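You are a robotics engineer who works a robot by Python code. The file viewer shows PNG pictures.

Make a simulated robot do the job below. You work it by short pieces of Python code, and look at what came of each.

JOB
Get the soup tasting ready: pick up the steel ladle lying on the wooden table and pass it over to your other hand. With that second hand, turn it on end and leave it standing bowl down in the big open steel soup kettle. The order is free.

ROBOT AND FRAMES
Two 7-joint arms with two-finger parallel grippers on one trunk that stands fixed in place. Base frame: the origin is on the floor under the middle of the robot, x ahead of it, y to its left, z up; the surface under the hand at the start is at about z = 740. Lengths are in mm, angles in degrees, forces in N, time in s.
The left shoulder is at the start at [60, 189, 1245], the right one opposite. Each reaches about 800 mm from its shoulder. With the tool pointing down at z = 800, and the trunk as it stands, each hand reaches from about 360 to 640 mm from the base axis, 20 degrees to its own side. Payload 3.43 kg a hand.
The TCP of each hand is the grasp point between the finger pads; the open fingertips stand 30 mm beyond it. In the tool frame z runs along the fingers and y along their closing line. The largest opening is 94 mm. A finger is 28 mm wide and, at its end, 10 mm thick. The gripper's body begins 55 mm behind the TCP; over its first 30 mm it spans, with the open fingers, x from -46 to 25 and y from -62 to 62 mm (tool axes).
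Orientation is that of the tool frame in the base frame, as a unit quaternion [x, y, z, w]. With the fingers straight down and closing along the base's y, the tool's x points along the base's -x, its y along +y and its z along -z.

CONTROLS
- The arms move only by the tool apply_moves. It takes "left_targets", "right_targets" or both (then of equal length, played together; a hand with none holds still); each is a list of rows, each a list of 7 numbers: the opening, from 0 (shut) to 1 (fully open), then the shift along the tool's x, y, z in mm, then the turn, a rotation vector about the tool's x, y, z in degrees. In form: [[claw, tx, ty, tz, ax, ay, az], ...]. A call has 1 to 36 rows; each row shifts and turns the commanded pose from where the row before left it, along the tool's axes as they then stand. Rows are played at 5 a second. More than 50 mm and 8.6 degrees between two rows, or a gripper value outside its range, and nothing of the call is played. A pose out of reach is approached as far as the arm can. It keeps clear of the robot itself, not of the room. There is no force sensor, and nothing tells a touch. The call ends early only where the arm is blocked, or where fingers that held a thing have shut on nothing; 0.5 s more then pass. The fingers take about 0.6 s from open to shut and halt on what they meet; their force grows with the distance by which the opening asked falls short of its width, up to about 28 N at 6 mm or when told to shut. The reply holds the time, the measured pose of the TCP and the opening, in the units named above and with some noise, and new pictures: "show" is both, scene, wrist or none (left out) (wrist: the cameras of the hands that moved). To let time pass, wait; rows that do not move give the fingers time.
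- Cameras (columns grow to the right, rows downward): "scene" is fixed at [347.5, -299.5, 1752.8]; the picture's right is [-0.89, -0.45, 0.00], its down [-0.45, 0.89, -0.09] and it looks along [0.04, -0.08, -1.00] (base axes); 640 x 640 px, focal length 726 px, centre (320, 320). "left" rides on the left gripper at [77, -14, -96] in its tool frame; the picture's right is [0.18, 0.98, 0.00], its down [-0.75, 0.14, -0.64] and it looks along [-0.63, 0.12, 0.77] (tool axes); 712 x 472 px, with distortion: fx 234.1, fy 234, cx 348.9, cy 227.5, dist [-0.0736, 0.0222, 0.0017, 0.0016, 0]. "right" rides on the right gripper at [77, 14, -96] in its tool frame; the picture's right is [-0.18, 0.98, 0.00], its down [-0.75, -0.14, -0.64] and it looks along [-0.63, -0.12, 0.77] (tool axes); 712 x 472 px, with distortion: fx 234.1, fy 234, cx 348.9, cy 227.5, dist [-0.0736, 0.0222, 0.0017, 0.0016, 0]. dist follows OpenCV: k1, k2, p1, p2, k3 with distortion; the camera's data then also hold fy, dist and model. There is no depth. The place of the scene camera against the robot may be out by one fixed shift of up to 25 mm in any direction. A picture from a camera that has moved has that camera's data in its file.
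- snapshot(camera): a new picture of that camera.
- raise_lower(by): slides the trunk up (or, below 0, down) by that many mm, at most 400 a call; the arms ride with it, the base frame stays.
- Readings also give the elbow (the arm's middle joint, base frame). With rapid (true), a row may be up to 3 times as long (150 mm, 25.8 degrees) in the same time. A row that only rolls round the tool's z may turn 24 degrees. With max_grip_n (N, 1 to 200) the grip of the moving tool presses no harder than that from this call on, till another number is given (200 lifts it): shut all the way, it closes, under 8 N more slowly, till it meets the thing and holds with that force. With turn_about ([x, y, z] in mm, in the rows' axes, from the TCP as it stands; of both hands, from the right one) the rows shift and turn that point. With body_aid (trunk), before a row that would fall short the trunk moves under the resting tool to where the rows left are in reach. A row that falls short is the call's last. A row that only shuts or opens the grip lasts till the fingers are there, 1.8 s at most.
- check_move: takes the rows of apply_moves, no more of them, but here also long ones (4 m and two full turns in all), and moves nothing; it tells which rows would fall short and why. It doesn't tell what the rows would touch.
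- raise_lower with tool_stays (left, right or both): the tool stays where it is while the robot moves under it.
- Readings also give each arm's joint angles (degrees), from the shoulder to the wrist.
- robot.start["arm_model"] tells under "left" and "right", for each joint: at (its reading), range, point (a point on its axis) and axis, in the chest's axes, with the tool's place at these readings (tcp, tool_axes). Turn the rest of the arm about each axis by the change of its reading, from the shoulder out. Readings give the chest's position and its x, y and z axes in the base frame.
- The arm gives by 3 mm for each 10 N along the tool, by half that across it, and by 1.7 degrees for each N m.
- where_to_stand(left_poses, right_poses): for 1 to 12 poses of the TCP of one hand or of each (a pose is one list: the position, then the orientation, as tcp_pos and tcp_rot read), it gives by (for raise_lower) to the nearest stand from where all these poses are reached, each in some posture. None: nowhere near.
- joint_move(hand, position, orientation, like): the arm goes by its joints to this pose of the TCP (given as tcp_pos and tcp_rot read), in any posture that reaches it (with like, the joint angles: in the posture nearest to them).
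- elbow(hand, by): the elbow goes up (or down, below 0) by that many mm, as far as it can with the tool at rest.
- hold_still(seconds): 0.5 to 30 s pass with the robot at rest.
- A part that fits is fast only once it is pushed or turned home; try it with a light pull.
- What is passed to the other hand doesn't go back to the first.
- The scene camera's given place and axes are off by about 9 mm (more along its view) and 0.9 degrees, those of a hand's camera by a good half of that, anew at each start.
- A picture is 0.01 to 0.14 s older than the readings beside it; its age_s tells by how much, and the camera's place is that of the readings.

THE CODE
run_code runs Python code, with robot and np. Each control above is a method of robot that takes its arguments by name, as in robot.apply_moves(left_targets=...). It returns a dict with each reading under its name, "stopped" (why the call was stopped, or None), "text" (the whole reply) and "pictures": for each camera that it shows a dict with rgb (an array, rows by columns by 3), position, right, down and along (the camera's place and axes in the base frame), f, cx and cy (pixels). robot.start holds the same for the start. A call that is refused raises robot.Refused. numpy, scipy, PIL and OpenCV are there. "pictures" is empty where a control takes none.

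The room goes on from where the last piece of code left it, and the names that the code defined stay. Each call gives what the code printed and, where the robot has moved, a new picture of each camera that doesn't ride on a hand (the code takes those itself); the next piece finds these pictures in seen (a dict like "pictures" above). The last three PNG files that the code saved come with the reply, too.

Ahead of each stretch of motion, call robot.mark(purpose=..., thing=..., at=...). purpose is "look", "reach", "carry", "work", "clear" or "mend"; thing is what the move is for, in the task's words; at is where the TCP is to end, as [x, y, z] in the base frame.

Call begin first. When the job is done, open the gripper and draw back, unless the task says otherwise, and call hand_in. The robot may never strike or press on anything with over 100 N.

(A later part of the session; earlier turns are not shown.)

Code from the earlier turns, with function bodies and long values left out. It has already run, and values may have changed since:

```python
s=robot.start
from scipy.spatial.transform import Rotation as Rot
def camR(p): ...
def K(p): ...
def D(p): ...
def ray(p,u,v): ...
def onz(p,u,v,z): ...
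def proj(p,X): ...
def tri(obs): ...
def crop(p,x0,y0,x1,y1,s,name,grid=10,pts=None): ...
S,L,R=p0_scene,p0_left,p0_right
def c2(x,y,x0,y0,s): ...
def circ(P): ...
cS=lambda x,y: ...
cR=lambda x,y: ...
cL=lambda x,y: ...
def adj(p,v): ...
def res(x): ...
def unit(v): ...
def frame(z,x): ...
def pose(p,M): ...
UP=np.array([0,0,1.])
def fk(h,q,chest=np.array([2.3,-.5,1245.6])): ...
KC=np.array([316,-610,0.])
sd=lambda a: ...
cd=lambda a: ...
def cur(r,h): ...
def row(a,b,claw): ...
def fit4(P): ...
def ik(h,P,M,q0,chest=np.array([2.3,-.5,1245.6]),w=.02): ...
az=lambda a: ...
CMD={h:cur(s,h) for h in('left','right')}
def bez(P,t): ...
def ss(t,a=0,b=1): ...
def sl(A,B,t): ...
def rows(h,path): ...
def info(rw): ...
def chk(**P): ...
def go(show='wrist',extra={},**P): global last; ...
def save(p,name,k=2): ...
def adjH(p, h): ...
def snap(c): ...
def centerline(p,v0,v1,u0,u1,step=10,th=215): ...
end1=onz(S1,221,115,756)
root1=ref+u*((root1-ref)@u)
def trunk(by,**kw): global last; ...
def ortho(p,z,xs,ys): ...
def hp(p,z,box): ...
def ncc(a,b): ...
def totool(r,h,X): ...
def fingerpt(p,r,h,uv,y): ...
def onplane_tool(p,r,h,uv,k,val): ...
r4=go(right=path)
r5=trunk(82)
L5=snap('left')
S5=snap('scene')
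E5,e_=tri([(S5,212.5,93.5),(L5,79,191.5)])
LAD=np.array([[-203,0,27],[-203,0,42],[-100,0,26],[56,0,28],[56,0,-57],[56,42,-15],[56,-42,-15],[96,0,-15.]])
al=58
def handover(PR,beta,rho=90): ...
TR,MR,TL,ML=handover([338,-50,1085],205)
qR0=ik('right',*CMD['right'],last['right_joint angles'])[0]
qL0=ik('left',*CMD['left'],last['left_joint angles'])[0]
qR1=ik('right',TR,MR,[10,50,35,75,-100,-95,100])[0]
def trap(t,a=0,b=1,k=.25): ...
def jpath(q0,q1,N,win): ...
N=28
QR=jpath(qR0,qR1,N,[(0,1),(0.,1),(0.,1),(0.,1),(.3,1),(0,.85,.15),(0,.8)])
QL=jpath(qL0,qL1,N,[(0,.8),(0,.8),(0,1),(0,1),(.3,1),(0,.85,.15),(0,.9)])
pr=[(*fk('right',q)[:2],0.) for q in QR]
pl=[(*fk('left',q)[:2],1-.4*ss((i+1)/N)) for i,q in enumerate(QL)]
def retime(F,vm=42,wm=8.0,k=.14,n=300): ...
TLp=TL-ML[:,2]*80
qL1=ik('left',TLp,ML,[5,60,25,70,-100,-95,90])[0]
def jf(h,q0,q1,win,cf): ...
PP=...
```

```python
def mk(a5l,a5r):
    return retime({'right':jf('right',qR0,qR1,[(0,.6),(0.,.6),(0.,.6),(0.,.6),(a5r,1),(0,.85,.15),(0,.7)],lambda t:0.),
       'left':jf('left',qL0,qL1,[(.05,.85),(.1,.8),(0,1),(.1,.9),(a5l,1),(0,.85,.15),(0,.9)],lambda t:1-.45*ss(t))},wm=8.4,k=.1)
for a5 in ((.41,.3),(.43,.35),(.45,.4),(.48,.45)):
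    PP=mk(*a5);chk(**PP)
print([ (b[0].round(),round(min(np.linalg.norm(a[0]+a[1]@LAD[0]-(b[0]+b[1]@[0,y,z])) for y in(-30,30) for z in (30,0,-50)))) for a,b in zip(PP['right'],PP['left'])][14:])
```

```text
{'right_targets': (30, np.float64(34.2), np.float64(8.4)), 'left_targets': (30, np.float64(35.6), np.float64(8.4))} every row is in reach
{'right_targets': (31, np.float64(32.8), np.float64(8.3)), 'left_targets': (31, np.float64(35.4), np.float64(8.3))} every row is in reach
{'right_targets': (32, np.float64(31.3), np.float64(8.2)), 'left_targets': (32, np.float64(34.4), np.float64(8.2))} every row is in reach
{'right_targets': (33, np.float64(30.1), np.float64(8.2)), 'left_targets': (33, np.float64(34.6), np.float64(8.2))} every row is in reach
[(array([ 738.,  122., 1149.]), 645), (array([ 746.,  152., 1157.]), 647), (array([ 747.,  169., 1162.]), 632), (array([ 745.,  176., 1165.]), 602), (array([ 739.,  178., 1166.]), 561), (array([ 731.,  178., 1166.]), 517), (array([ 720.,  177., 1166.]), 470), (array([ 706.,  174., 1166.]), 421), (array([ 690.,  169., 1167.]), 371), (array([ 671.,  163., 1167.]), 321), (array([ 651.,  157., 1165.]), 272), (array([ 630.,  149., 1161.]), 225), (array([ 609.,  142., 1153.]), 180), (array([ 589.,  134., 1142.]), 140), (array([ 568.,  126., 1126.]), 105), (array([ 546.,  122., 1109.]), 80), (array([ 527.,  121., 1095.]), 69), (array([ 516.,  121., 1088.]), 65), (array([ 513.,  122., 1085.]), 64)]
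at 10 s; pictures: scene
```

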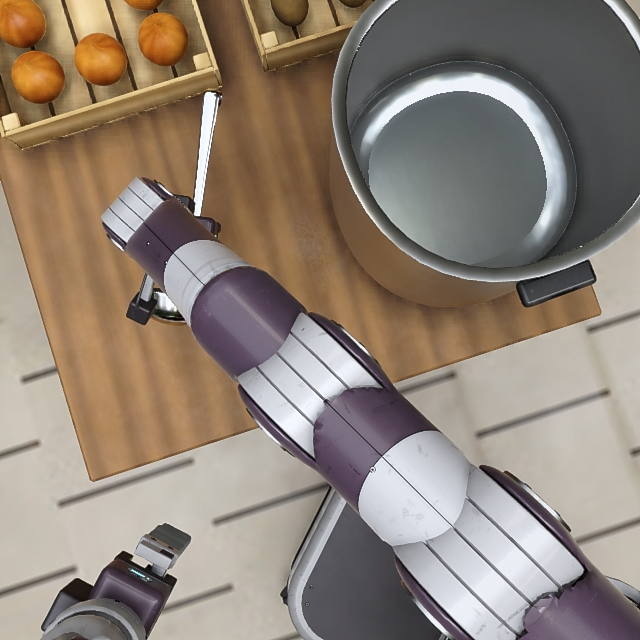

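```python
PP=mk(.46,.42)
robot.mark(purpose='carry',thing='steel ladle',at=[float(v) for v in TR])
r6=go(**PP);R6=snap('right');L6=snap('left');S6=snap('scene');save(R6,'a.png');save(L6,'b.png')
```

```text
right [ 347.7  -72.1 1085.8] err [-1.3  1.5  0.8] [-0.2 -0.2 -0.2] w 10.9 [10.4, 37.2, 54.9, 68.1, -123.7, -101.0, 106.2]
left [ 512.1  123.7 1085.7] err [-0.5  2.1  0.7] [-0.1 -0.1  0.3] w 51.0 [16.3, 67.0, 18.0, 59.1, -109.0, -103.3, 123.4]
stopped None t 18.5 chest [1.8, -0.1, 1243.4]
at 18 s; pictures: scene, a.png, b.png
```

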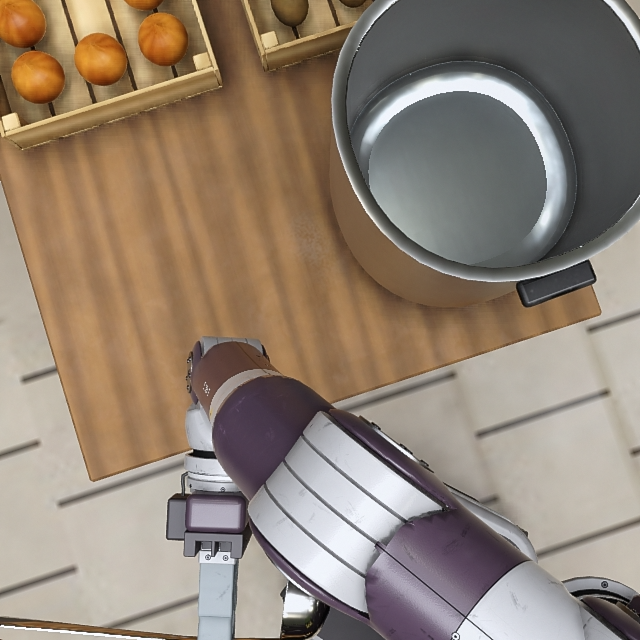

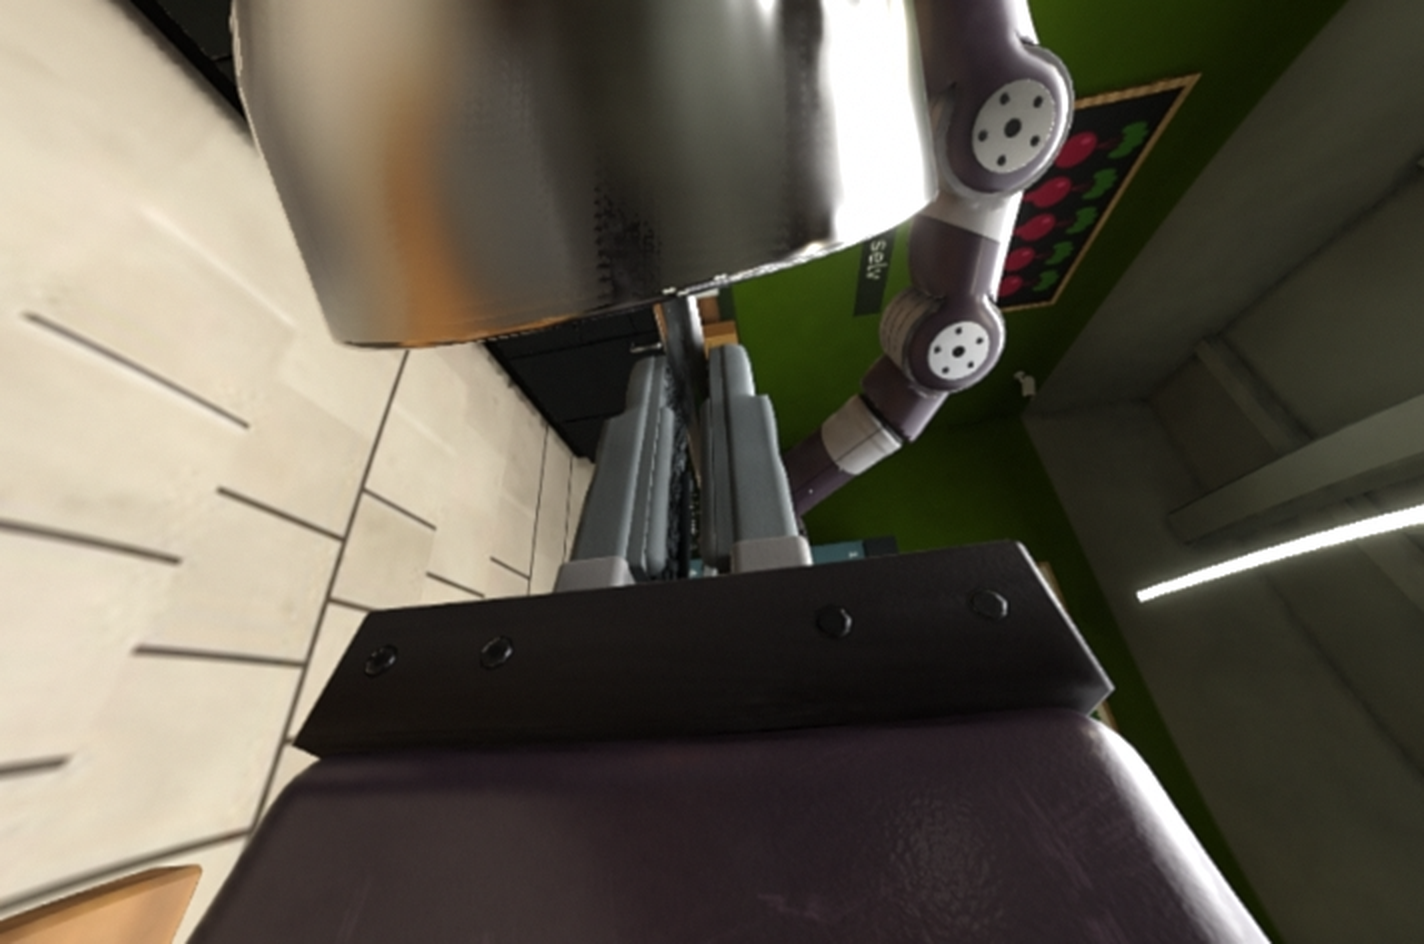

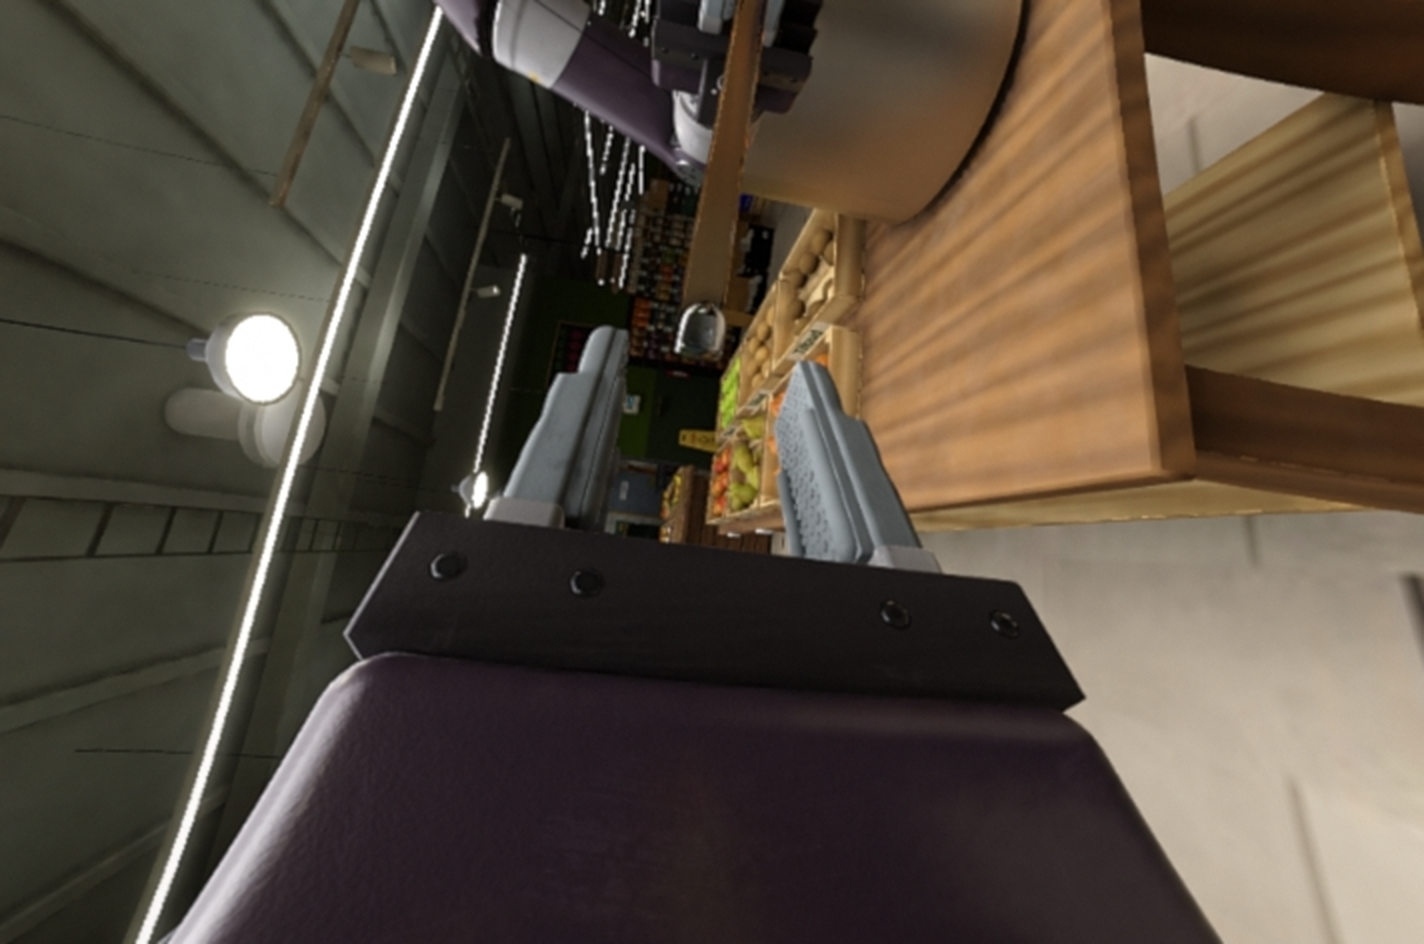

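```python
pR,mR=cur(r6,'right')
pts=[pR+mR@[x,0,25] for x in (0,-50,-100,-150,-201)]
crop(L6,300,0,420,200,6,'a.png',10,proj(L6,pts))
crop(S6,0,520,340,640,4,'b.png',20,proj(S6,pts))
for uv,z in (((349.5,178),33),((351,151),40),((341,152),27),((363,152),27),((366,5),27),((381,5),27)):
    X=onplane_tool(L6,r6,'right',uv,2,z);print(uv,X,totool(r6,'left',pR+mR@X))
print(onplane_tool(L6,r6,'left',(313,164),2,30),onplane_tool(L6,r6,'left',(399,180.5),2,30),onplane_tool(L6,r6,'left',(388,213),2,30))
print(onplane_tool(S6,r6,'right',(5,626),1,0),onplane_tool(S6,r6,'right',(100,633),1,0))
```

```text
(349.5, 178) [-205.3   -2.    33. ] [-17.3   1.8  78.2]
(351, 151) [-184.4    0.9   40. ] [ 4.1 -1.  83.1]
(341, 152) [-184.3    8.1   27. ] [-2.6 -8.3 94.2]
(363, 152) [-181.   -10.6   27. ] [ 0.2 10.4 96. ]
(366, 5) [-62.6   6.7  27. ] [101.1  -6.8 157.9]
(381, 5) [-59.6  -5.5  27. ] [103.6   5.5 159.5]
[ 12.9 -26.   30. ] [11.7 27.4 30. ] [-13.7  27.9  30. ]
[-184.2    0.    25. ] [-100.6   -0.    27.8]
at 18 s; pictures: a.png, b.png
```

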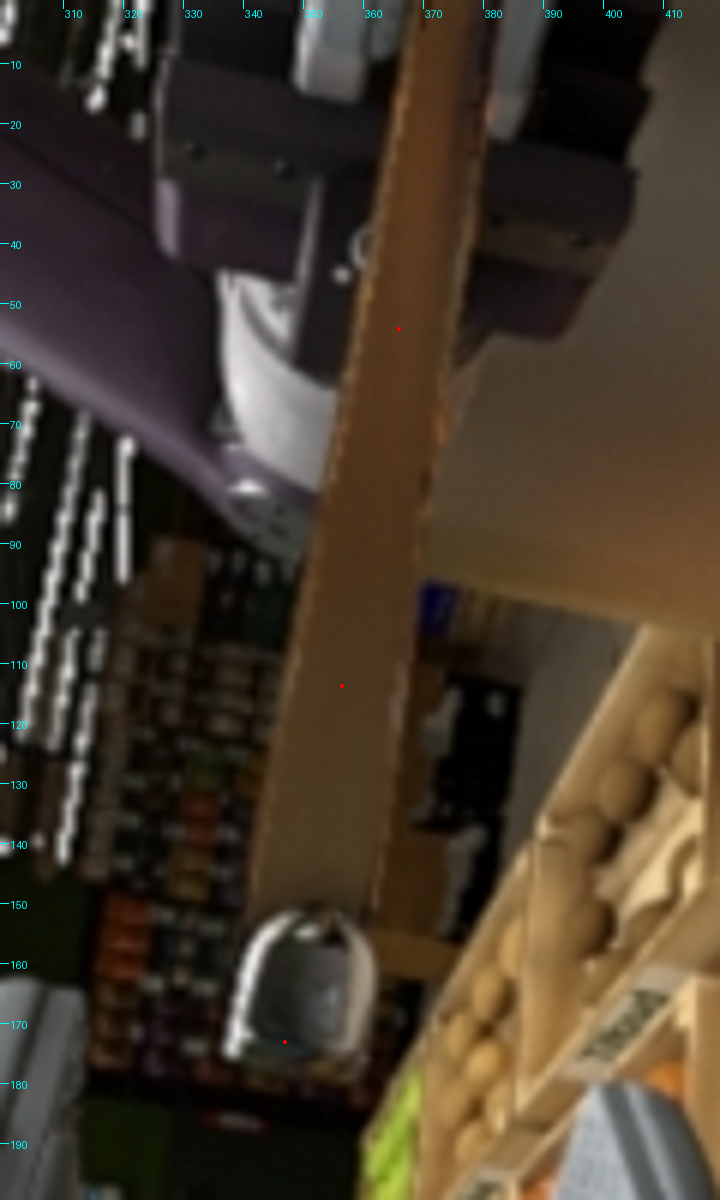

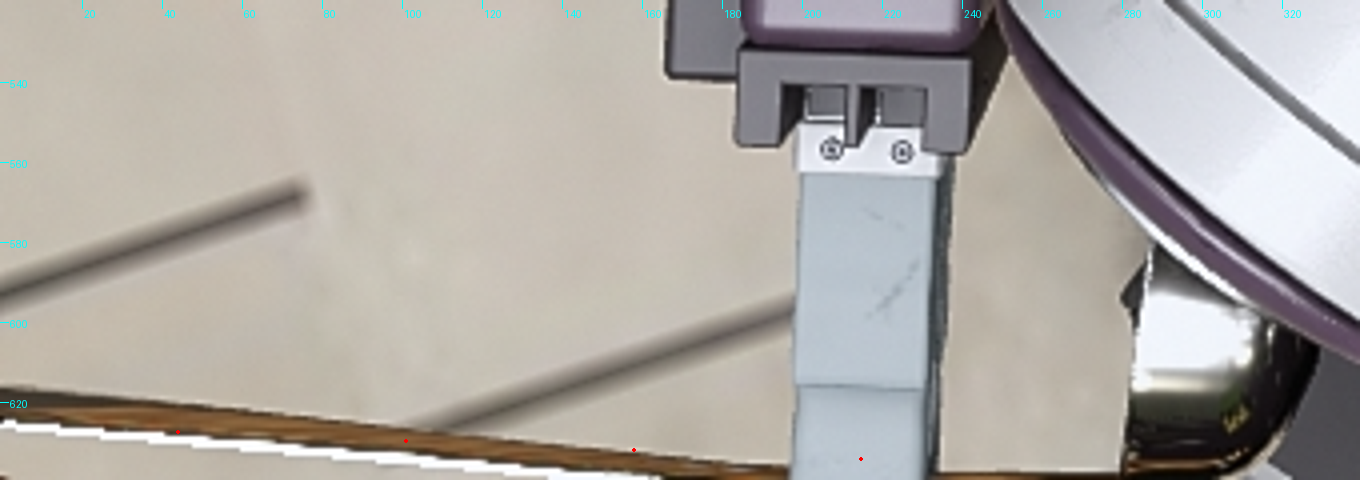

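```python
p0,M0=CMD['left'];TLg=p0+M0@[-2,.5,82];N=5
path=[(p0+(TLg-p0)*ss(i/N),M0,.55-.14*ss(i/N)) for i in range(1,N+1)]+[(TLg,M0,0.)]
chk(left=path)
robot.mark(purpose='reach',thing='steel ladle',at=[float(v) for v in TLg])
r7=go(left=path);L7=snap('left');R7=snap('right');save(L7,'a.png');save(R7,'b.png',1);print(r7['right_gripper_width'],r7['right_tcp_pos'])
```

```text
{'left_targets': (6, np.float64(24.3), np.float64(0.0))} every row is in reach
left [ 503.7   42.  1086.8] err [-0.9  2.   2.3] [-0.2  0.1  0.1] w 22.9 [6.9, 62.1, 21.6, 65.6, -101.8, -97.1, 119.8]
stopped None t 20.3 chest [1.9, -0.4, 1243.4]
10.9 [347.7, -70.2, 1085.7]
at 20 s; pictures: scene, a.png, b.png
```

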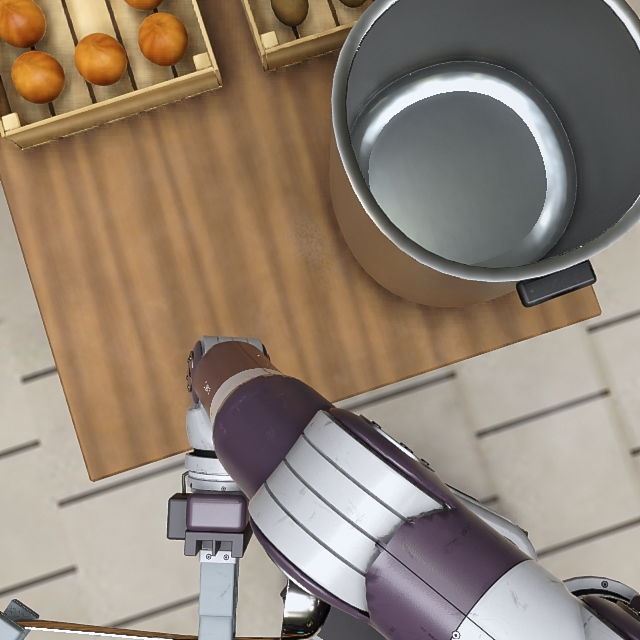

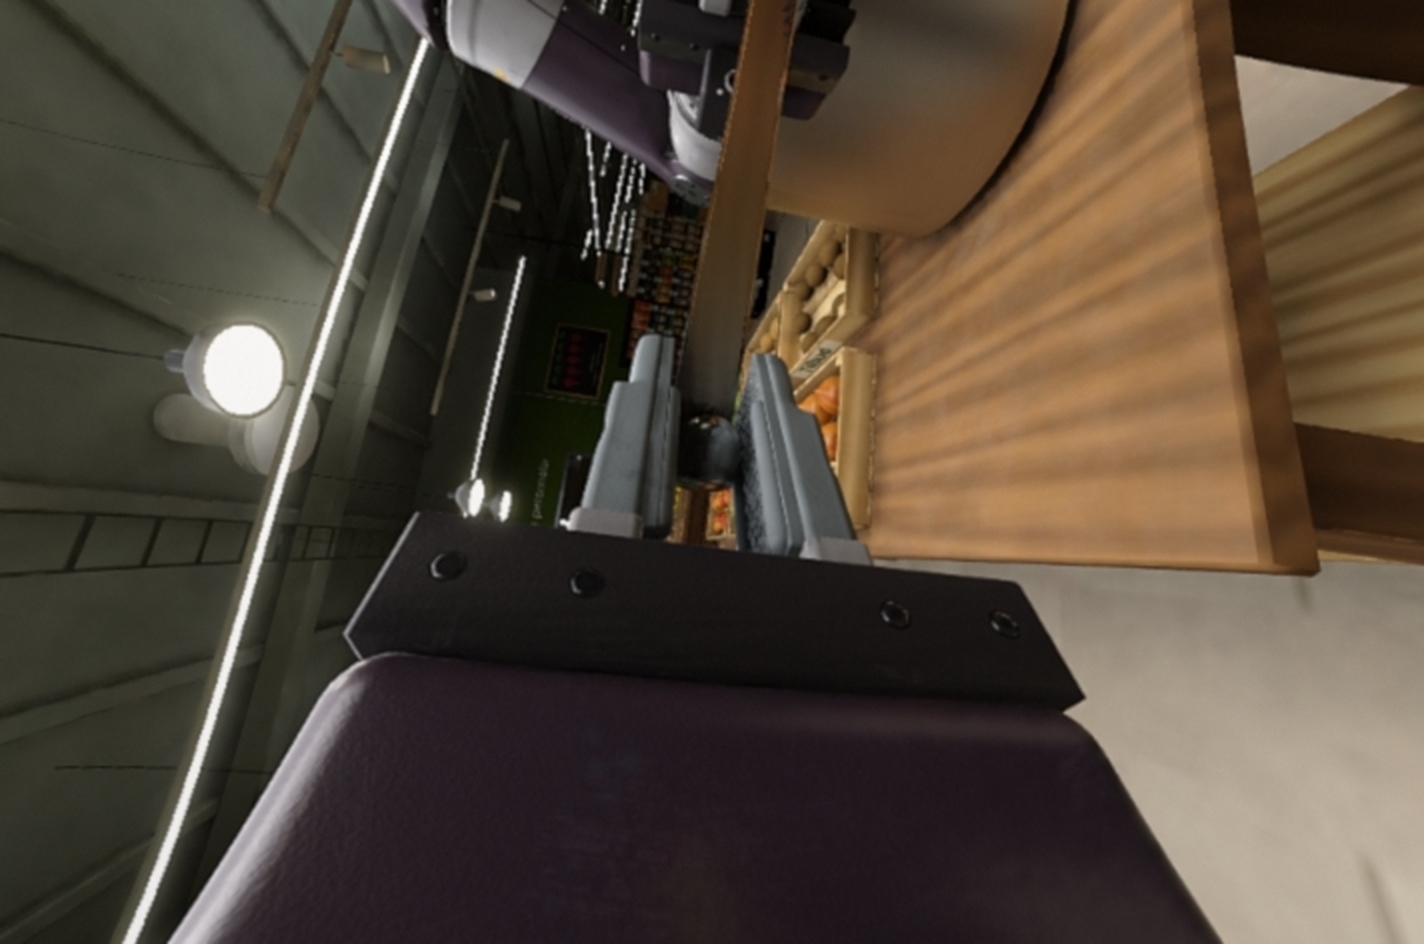

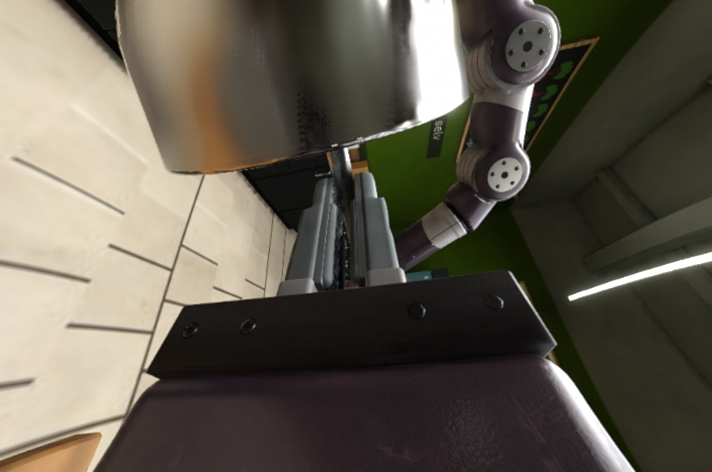

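```python
AZC=87;r_=az(AZC)
def lpose(rg,zg,th=12,lat=0):
    T=al+th;zl=-UP*cd(T)-r_*sd(T);M=frame(zl,-UP);return KC+r_*rg+UP*zg+az(AZC-90)*lat-zl*13,M
zc=az(-40)*cd(45)-UP*sd(45);MP=frame(zc,UP);TP=np.array([140,-590,1280.])-MP@[77,14,-96];print(TP)
for j7 in (-150,-90,0,90,150): print(ik('right',TP,MP,[90,20,25,90,-90,-40,j7]))
for roll in (-90,-60,-30,30,60,90):
    M=MP@Rot.from_euler('z',roll,degrees=True).as_matrix();print(roll,M[:,0],ik('right',TP,M,[90,20,25,90,-90,-40,100]))
for zg in (1335,1200,1068): print(ik('left',*lpose(152,zg),[-55,50,10,55,-90,-40,80]))
```

```text
[ 159.3 -587.9 1157.7]
(array([  92.4,    7.3,   26.7,  114.9,  -89.7,  -34. , -133. ]), np.float64(0.0))
(array([  92.4,   -0.7,   40.1,  106.2,  -94.6,  -34.1, -127. ]), np.float64(0.0))
(array([  92.4,  -16. ,   64.7,   88.7, -106.3,  -35.6, -112.8]), np.float64(0.0))
(array([ 85.7,  27.2,  -8.5, 146.5, -35.6, -37.5, 171.5]), np.float64(51.2))
(array([ 85.7,  27.2,  -8.5, 146.5, -35.6, -37.5, 171.5]), np.float64(51.2))
-90 [0.6 0.8 0. ] (array([ 92.4,   9.3,  23.2, 117.1, -88.6, -34. , 135.7]), np.float64(0.0))
-60 [0.8 0.4 0.4] (array([ 92.4,  11.9,  18.8, 119.8, -87.4, -34.1, 164.2]), np.float64(0.0))
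-30 [ 0.8 -0.   0.6] (array([ 91.7,  29.1, -12.2, 141.5, -66.9, -36. , 171.5]), np.float64(17.3))
30 [ 0.1 -0.8  0.6] (array([ 92.4, -17.5,  67. ,  86.9,  72.5,  35.9,  98.7]), np.float64(0.1))
60 [-0.3 -0.9  0.4] (array([  92.4,  -17.5,   67. ,   86.9, -107.5,  -35.9,  -51.3]), np.float64(0.1))
90 [-0.6 -0.8  0. ] (array([  92.4,  -17.5,   67. ,   86.9, -107.5,  -35.9,  -21.3]), np.float64(0.0))
(array([ -58.3,   43.9,    3.5,   56.9, -104.8,  -33.6,   94.3]), np.float64(0.0))
(array([-58.3,  46.2,  19.8,  56.2, -77.2, -33.3,  61.5]), np.float64(0.0))
(array([-58.3,  59.9,  27.2,  45.2, -63.5, -36.7,  44.8]), np.float64(0.0))
at 20 s; pictures: none, as the robot has not moved
```

```python
pR0,mR0=cur(s,'right');camM=mR0.T@camR(R);camP=(R['position']-pR0)@mR0
def camat(P,M):
    q=dict(R);q['position']=P+M@camP;q['right'],q['down'],q['along']=(M@camM).T;return q
HP=np.array([[x,y,z] for x,y,z in [(14,35,30),(14,-35,30),(-14,35,30),(-14,-35,30),(25,62,-55),(25,-62,-55),(-46,62,-55),(-46,-62,-55),(92,14,-96),(-50,0,-120),(45,45,-205),(-45,-45,-205),(45,-45,-205),(-45,45,-205)]])
rimc=KC+r_*158+UP*1036;bowl=KC+r_*72+UP*800
rng=np.random.default_rng(0);qc=np.array(last['right_joint angles']);cand=[]
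for it in range(14000):
    q=np.array([rng.uniform(65,112),rng.uniform(0,50),rng.uniform(15,55),rng.uniform(50,100),rng.uniform(-135,-50),rng.uniform(-100,-25),rng.uniform(90,160)])
    P,M,J=fk('right',q);c=P+M@camP
    if c[2]<1120: continue
    X=c+(bowl-c)*(c[2]-1040)/(c[2]-800)
    if np.hypot(*(X-KC)[:2])>138: continue
    H=P+HP@M.T
    if H[:,2].min()<1090 or H[:,0].max()>205: continue
    cam=camat(P,M)
    if min((rimc-c)@cam['along'],(bowl-c)@cam['along'])<50: continue
    uv=proj(cam,[rimc,bowl,rimc+UP*40])
    if not all(25<a<687 and b>20 and (b<150 or (b<330 and (a<140 or a>575))) for a,b in uv): continue
    cand.append((np.linalg.norm((q-qc)*[1,1,.5,.5,.6,.8,.6]),q,P,M,c,uv))
cand.sort(key=lambda a:a[0]);print(len(cand))
for a in cand[:8]: print(round(a[0]),a[1].round(),a[2].round(),a[3][:,2].round(2),a[4].round(),a[5].round().ravel())
```

```text
1
101 [  99.    1.   35.   77. -134.  -91.  154.] [ 156. -535. 1315.] [ 0.8  0.2 -0.6] [  81. -474. 1393.] [282.  87. 235. 140. 297.  83.]
at 20 s; pictures: none, as the robot has not moved
```

```python
def ev(q):
    P,M,J=fk('right',q);c=P+M@camP
    if c[2]<1120: return None
    X=c+(bowl-c)*(c[2]-1040)/(c[2]-800)
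    if np.hypot(*(X-KC)[:2])>136: return None
    H=P+HP@M.T
    if H[:,2].min()<1090 or H[:,0].max()>215: return None
    cam=camat(P,M)
    if min((rimc-c)@cam['along'],(bowl-c)@cam['along'])<50: return None
    uv=proj(cam,[rimc,bowl,rimc+UP*40])
    if not all(25<a<687 and b>25 and (b<165 or (b<300 and a<240-(b-165)*.6)) for a,b in uv): return None
    return (np.linalg.norm((q-qc)*[1,1,.5,.5,.6,.8,.6])+.15*(c[2]-1200),q,P,M,c,uv,J[5])
best=ev(cand[0][1]);lo=np.array([60,0,20,50,-145,-100,80]);hi=np.array([105,60,55,100,-40,-35,155])
for it in range(5000):
    b=ev(np.clip(best[1]+rng.normal(0,3,7),lo,hi))
    if b and b[0]<best[0]: best=b
a=best;print(round(a[0]),a[1].round(),a[2].round(),a[3][:,2].round(2),a[4].round(),a[5].round().ravel(),a[6])
```

```text
95 [  92.   26.   38.   64. -144.  -82.  154.] [ 166. -576. 1139.] [ 0.6  0.4 -0.7] [ 102. -538. 1238.] [393.  62. 309. 155. 423.  47.] [  45.9 -650.1 1287. ]
at 20 s; pictures: none, as the robot has not moved
```

```python
dv=np.array([sd(al),0,cd(al)]);nv=np.array([-cd(al),0,sd(al)]);g0=np.array([0,0,13.]);yv=np.array([0,1.,0])
LL=np.array([g0+dv*k for k in (0,60,120,180,240)]+[g0+dv*(a_)+nv*(41+r*cd(t))+yv*r*sd(t) for a_,r in ((243,43),(272,37)) for t in range(0,360,45)]+[g0+dv*284+nv*38])
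qRa=ik('right',*CMD['right'],last['right_joint angles'])[0];qLa=ik('left',*CMD['left'],last['left_joint angles'])[0]
qRb=np.array([93,24,38,65,-142,-82,152.]);TOP=lpose(152,1338);qLb=ik('left',*TOP,[-55,45,10,55,-100,-35,95])[0]
F={'right':jf('right',qRa,qRb,[(0,.8),(.08,.45),(.08,.5),(.08,.6),(.3,.85),(.3,.85),(.3,.85)],lambda t:.5),
   'left':jf('left',qLa,qLb,[(.3,1),(.15,.75),(.15,.75),(.15,.8),(.15,1),(.25,1),(.15,.7)],lambda t:0.)}
PP=retime(F,vm=42,wm=7,k=.15)
def kd(P):
    r=np.hypot(*(P-KC)[:,:2].T);return np.hypot(np.maximum(np.abs(r-164)-10,0),np.maximum(P[:,2]-1038,0)).min()
for a,b in zip(PP['right'],PP['left']):
    H=a[0]+HP@a[1].T;Ld=b[0]+LL@b[1].T;Hl=b[0]+HP@b[1].T;com=b[1]@(dv*185+nv*20)
    print(a[0].round(),'k %.0f'%kd(H),'| L',b[0].round(),'bowl',Ld[-1].round(),'k %.0f'%kd(Ld),'toR %.0f'%np.linalg.norm(H[:,None]-np.r_[Ld,Hl][None],axis=2).min(),'up %.0f'%np.degrees(np.arccos(-(b[1]@dv)[2])),'lever %.0f'%(np.cross(com,-UP)@b[1][:,1]))
chk(**PP)
fin=[(*lpose(152,1200),0.),(*lpose(152,1090),0.),(*lpose(164,1060),0.)]
chk(right=PP['right']+[PP['right'][-1]]*3,left=PP['left']+fin)
```

```text
[ 351.  -78. 1085.] k 162 | L [ 505.   40. 1085.] bowl [ 262. -127. 1084.] k 282 toR 37 up 90 lever 0
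[ 356.  -91. 1086.] k 146 | L [ 505.   40. 1085.] bowl [ 262. -127. 1084.] k 282 toR 39 up 90 lever 0
[ 369. -112. 1093.] k 125 | L [ 505.   40. 1085.] bowl [ 262. -127. 1084.] k 282 toR 49 up 90 lever 0
[ 386. -141. 1108.] k 101 | L [ 506.   40. 1086.] bowl [ 263. -127. 1084.] k 282 toR 60 up 89 lever 1
[ 401. -176. 1124.] k 83 | L [ 510.   41. 1093.] bowl [ 267. -126. 1082.] k 282 toR 65 up 88 lever 4
[ 412. -213. 1142.] k 84 | L [ 516.   41. 1105.] bowl [ 274. -125. 1078.] k 283 toR 84 up 84 lever 10
[ 417. -250. 1161.] k 105 | L [ 526.   42. 1120.] bowl [ 287. -124. 1071.] k 283 toR 111 up 80 lever 16
[ 418. -287. 1179.] k 131 | L [ 537.   41. 1138.] bowl [ 306. -125. 1061.] k 281 toR 143 up 74 lever 22
[ 414. -325. 1197.] k 123 | L [ 548.   32. 1154.] bowl [ 326. -131. 1049.] k 276 toR 176 up 68 lever 26
[ 405. -363. 1210.] k 128 | L [ 557.   14. 1170.] bowl [ 347. -142. 1035.] k 266 toR 207 up 61 lever 30
[ 391. -398. 1215.] k 136 | L [ 564.  -10. 1185.] bowl [ 368. -157. 1021.] k 252 toR 228 up 54 lever 32
[ 373. -428. 1212.] k 131 | L [ 568.  -40. 1201.] bowl [ 387. -177. 1012.] k 235 toR 240 up 48 lever 34
[ 353. -455. 1207.] k 123 | L [ 567.  -74. 1217.] bowl [ 403. -201. 1007.] k 215 toR 247 up 42 lever 37
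[ 331. -479. 1201.] k 117 | L [ 563. -108. 1235.] bowl [ 419. -226. 1007.] k 194 toR 252 up 36 lever 40
[ 306. -501. 1195.] k 115 | L [ 557. -141. 1254.] bowl [ 434. -253. 1011.] k 171 toR 253 up 31 lever 43
[ 280. -521. 1189.] k 114 | L [ 549. -174. 1276.] bowl [ 447. -282. 1021.] k 148 toR 254 up 25 lever 47
[ 253. -538. 1183.] k 109 | L [ 537. -206. 1297.] bowl [ 456. -313. 1034.] k 124 toR 254 up 21 lever 50
[ 227. -552. 1177.] k 100 | L [ 521. -240. 1317.] bowl [ 460. -347. 1048.] k 99 toR 250 up 18 lever 53
[ 203. -563. 1171.] k 90 | L [ 501. -274. 1331.] bowl [ 455. -381. 1060.] k 74 toR 242 up 15 lever 55
[ 184. -571. 1164.] k 81 | L [ 478. -307. 1340.] bowl [ 443. -415. 1068.] k 56 toR 229 up 14 lever 57
[ 172. -576. 1160.] k 74 | L [ 452. -340. 1341.] bowl [ 424. -447. 1068.] k 37 toR 209 up 13 lever 57
[ 167. -578. 1157.] k 71 | L [ 424. -371. 1341.] bowl [ 402. -477. 1067.] k 29 toR 181 up 12 lever 57
[ 166. -578. 1156.] k 70 | L [ 392. -399. 1341.] bowl [ 376. -505. 1067.] k 34 toR 149 up 12 lever 57
[ 166. -578. 1156.] k 70 | L [ 364. -421. 1342.] bowl [ 352. -527. 1067.] k 45 toR 119 up 12 lever 57
[ 166. -578. 1156.] k 70 | L [ 342. -435. 1342.] bowl [ 334. -543. 1067.] k 60 toR 99 up 12 lever 58
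[ 166. -578. 1156.] k 70 | L [ 329. -443. 1342.] bowl [ 323. -551. 1068.] k 69 toR 87 up 12 lever 58
[ 166. -578. 1156.] k 70 | L [ 325. -446. 1342.] bowl [ 319. -554. 1068.] k 71 toR 84 up 12 lever 58
{'right_targets': (27, np.float64(41.9), np.float64(7.0)), 'left_targets': (27, np.float64(41.9), np.float64(6.8))} every row is in reach
{'right_targets': (30, np.float64(41.9), np.float64(7.0)), 'left_targets': (30, np.float64(138.0), np.float64(6.8))} every row is in reach
at 20 s; pictures: scene
```

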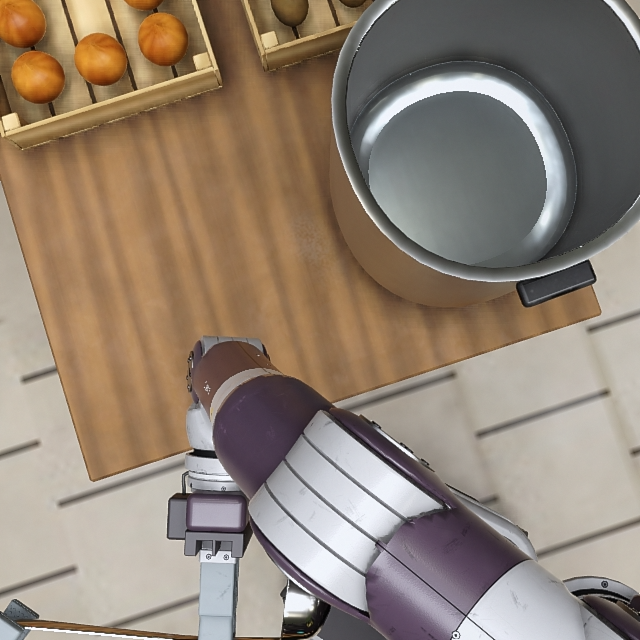

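```python
robot.mark(purpose='clear',thing='steel ladle',at=[float(v) for v in CMD['right'][0]])
r8=go(right=[(*CMD['right'],.5)]);L8=snap('left');R8=snap('right');save(L8,'a.png');save(R8,'b.png');print(r8['left_gripper_width'],r8['left_tcp_pos'])
```

```text
right [ 347.2  -72.3 1084.6] err [-1.8  1.3 -0.4] [-0.1 -0.  -0.2] w 47.0 [10.5, 37.3, 54.9, 68.0, -123.9, -101.2, 106.3]
stopped None t 20.9 chest [1.9, -0.4, 1243.4]
23.1 [503.8, 42.2, 1086.5]
at 21 s; pictures: scene, a.png, b.png
```

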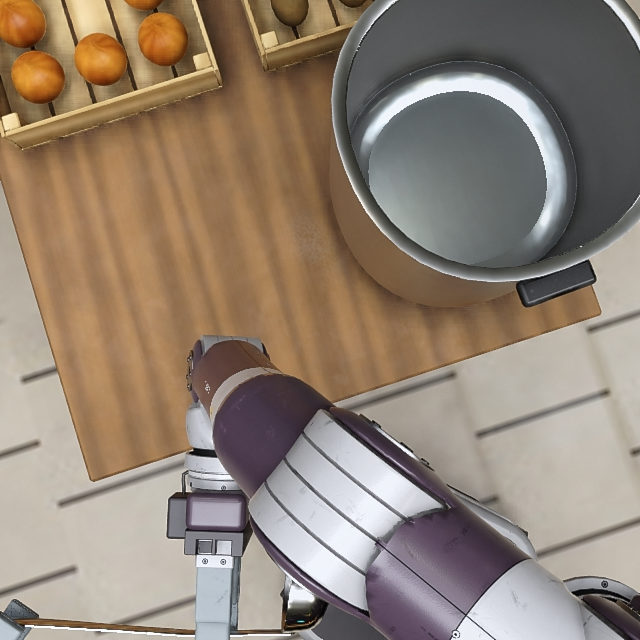

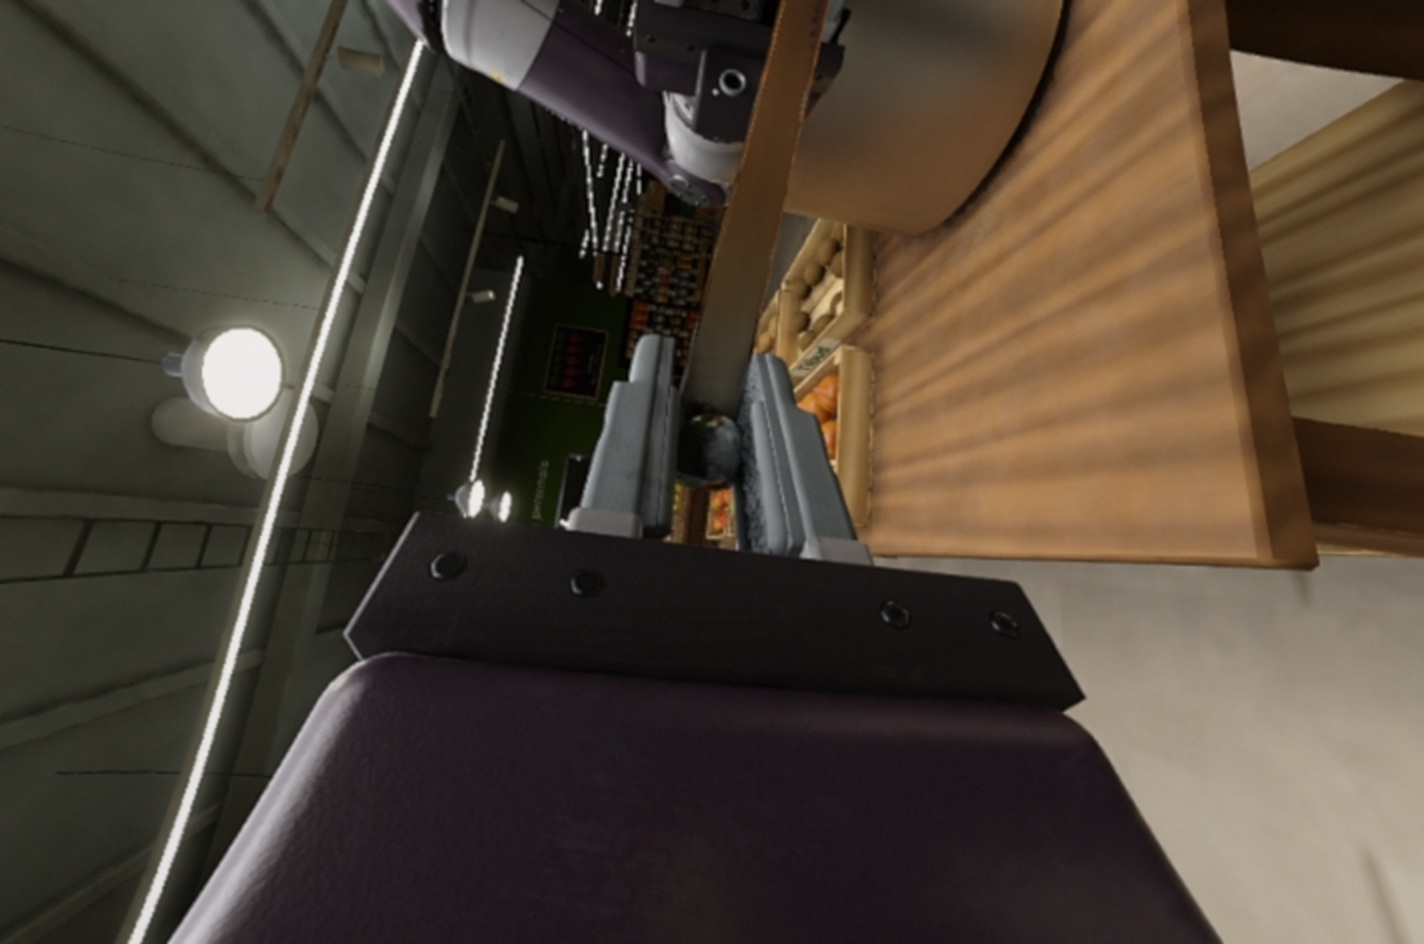

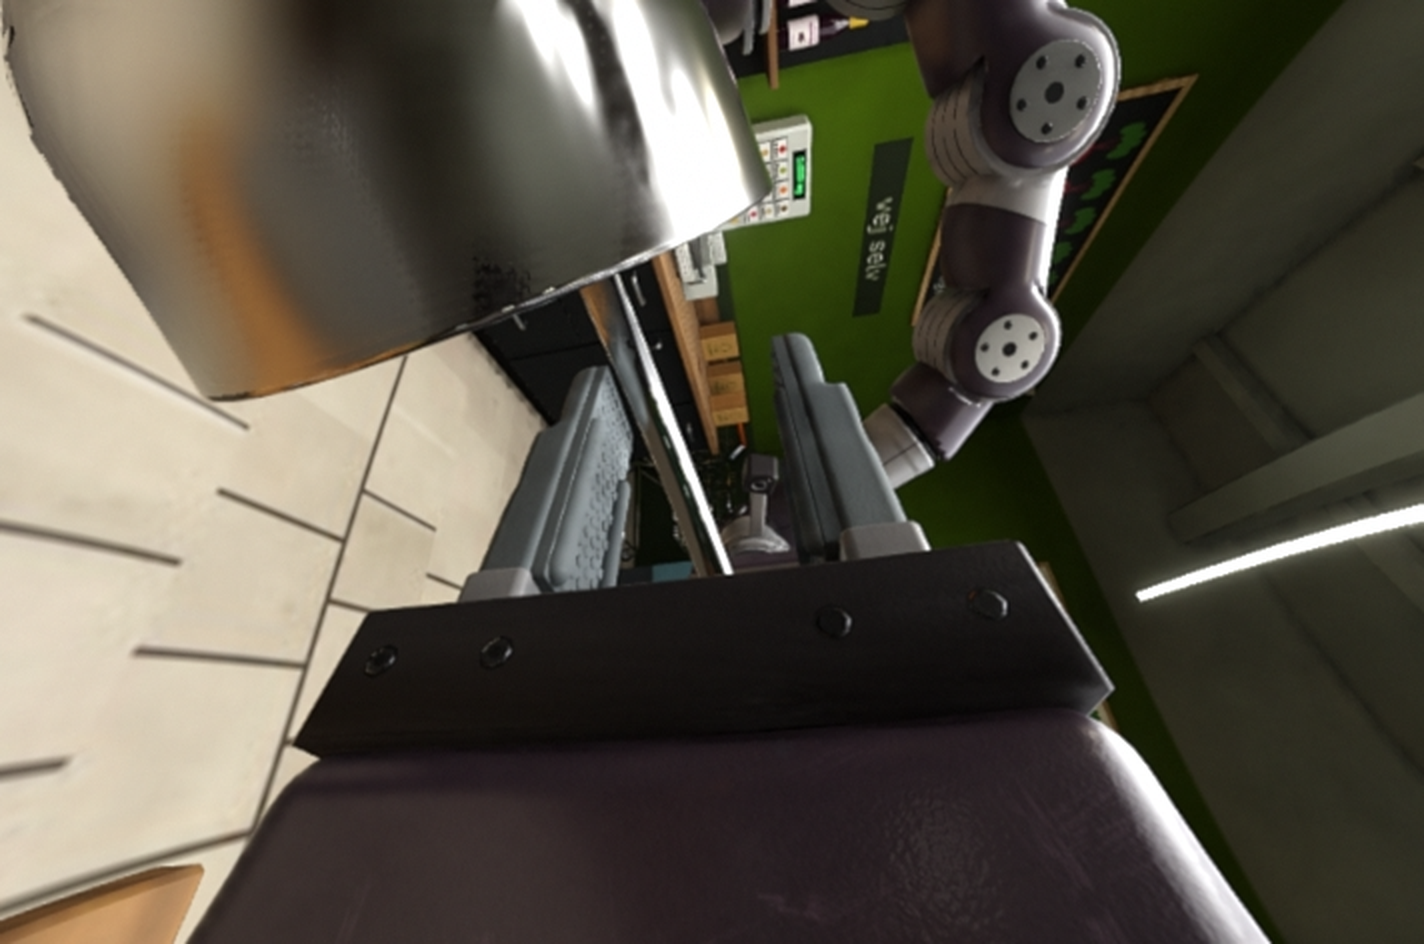

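```python
R8=snap('right');L8=snap('left')
crop(R8,270,130,400,295,7,'a.png',10)
crop(L8,310,140,410,270,9,'b.png',10)
crop(L7,310,140,410,270,9,'c.png',10)
for uv in ((291,146),(304,182),(318,215),(349,285),(311,140),(329,182),(341,215),(366,285)): print(uv,onplane_tool(R8,r8,'right',uv,2,24))
```

```text
(291, 146) [ 41.2 -21.2  24. ]
(304, 182) [ 19.8 -20.9  24. ]
(318, 215) [ -4.4 -19.3  24. ]
(349, 285) [-79.7 -13.6  24. ]
(311, 140) [ 42.2 -10.2  24. ]
(329, 182) [17.1 -6.9 24. ]
(341, 215) [-7.1 -5.1 24. ]
(366, 285) [-82.2   0.3  24. ]
at 21 s; pictures: a.png, b.png, c.png
```

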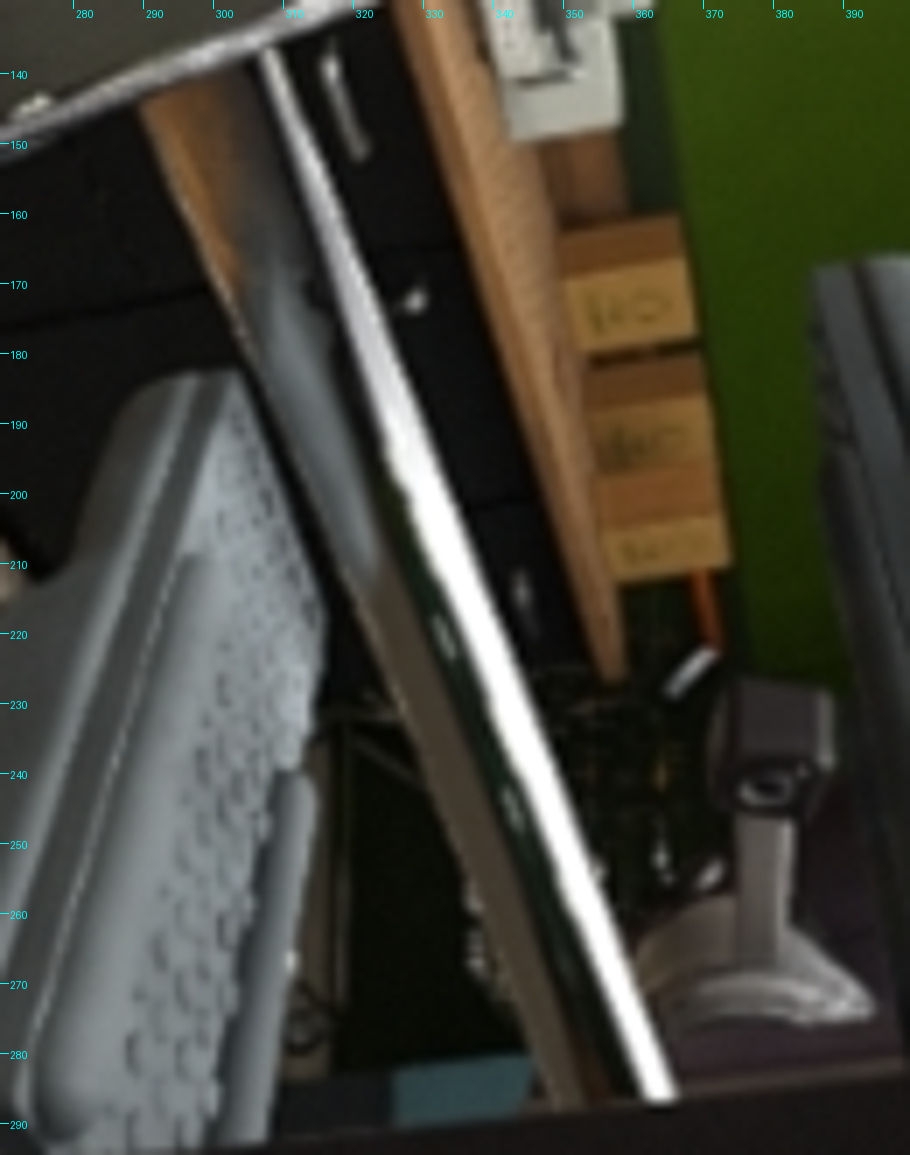

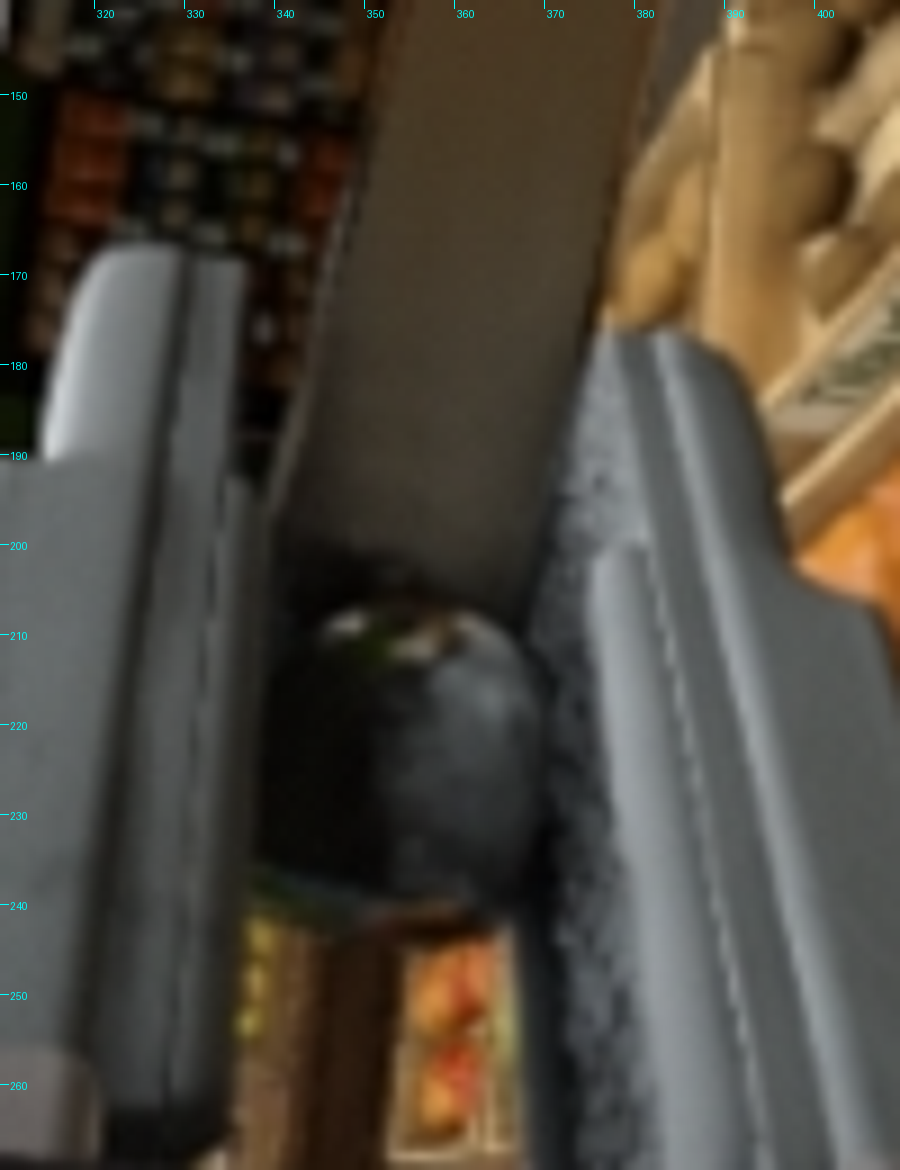

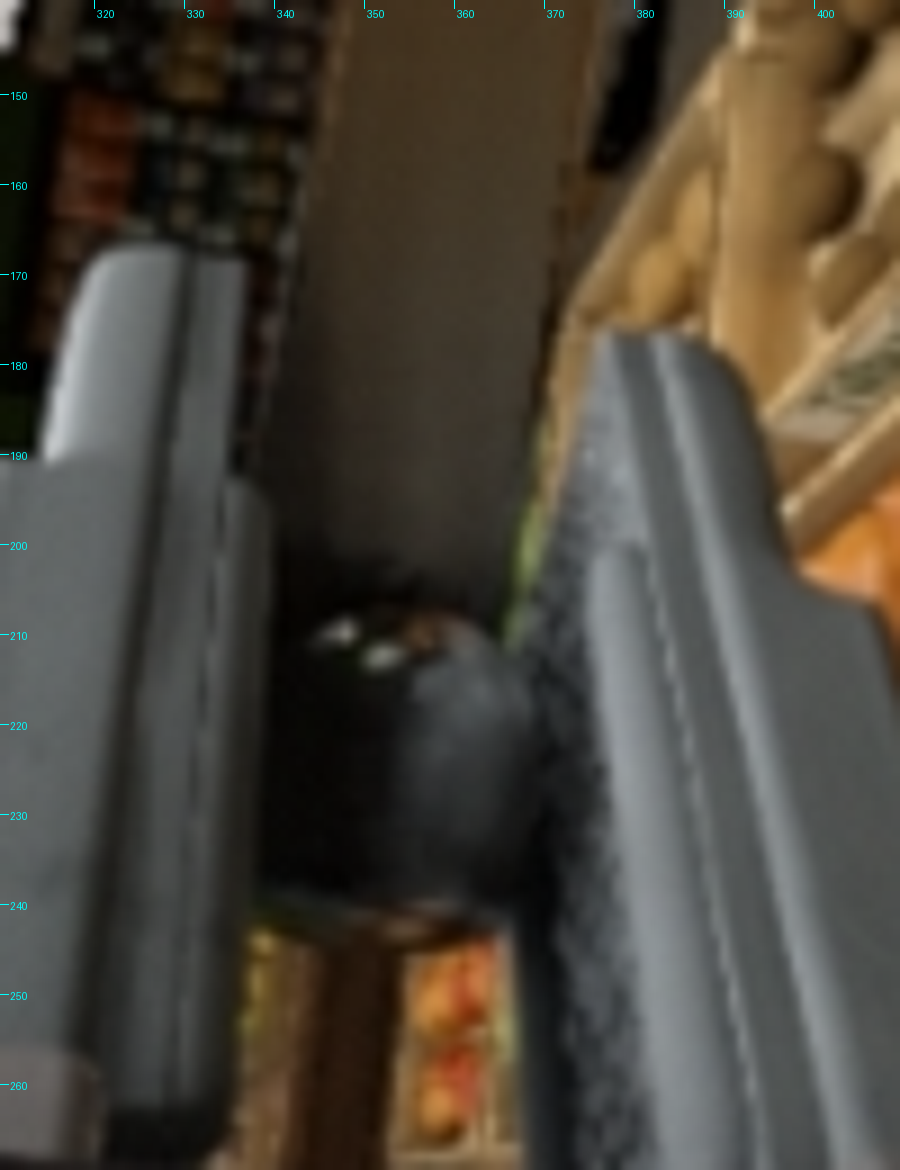

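```python
TOP=lpose(148,1345);qLb=ik('left',*TOP,[-55,45,10,55,-100,-35,95])[0]
F={'right':jf('right',qRa,qRb,[(0,.8),(.1,.45),(.1,.5),(.1,.6),(.3,.85),(.3,.85),(.3,.85)],lambda t:.5+.2*ss(t,0,.05)),
   'left':jf('left',qLa,qLb,[(.3,1),(.15,.75),(.15,.75),(.15,.8),(.15,1),(.25,1),(.15,.7)],lambda t:0.)}
PP=retime(F,vm=38,wm=6.5,k=.17)
chk(**PP);print([a[0].round() for a in PP['right'][:5]])
robot.mark(purpose='carry',thing='steel ladle',at=[float(v) for v in lpose(164,1069)[0]])
r9=go(**PP);L9=snap('left');R9=snap('right');S9=snap('scene');save(L9,'a.png');save(R9,'b.png')
```

```text
{'right_targets': (31, np.float64(37.2), np.float64(6.4)), 'left_targets': (31, np.float64(37.2), np.float64(6.1))} every row is in reach
[array([ 350.,  -77., 1085.]), array([ 354.,  -86., 1085.]), array([ 360., -101., 1086.]), array([ 371., -122., 1094.]), array([ 385., -148., 1106.])]
right [ 164.4 -576.1 1157.4] err [-1.5  2.3  1.7] [-0.3 -0.3  0.2] w 65.6 [93.4, 22.5, 37.2, 67.7, -141.8, -81.7, 150.9]
left [ 324.3 -446.8 1350.2] err [-0.1  3.2  0.8] [ 0.1 -0.1  0. ] w 23.1 [-58.1, 41.5, 6.4, 54.0, -107.9, -34.4, 97.9]
stopped None t 28.3 chest [0.4, -3.0, 1243.7]
at 28 s; pictures: scene, a.png, b.png
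```

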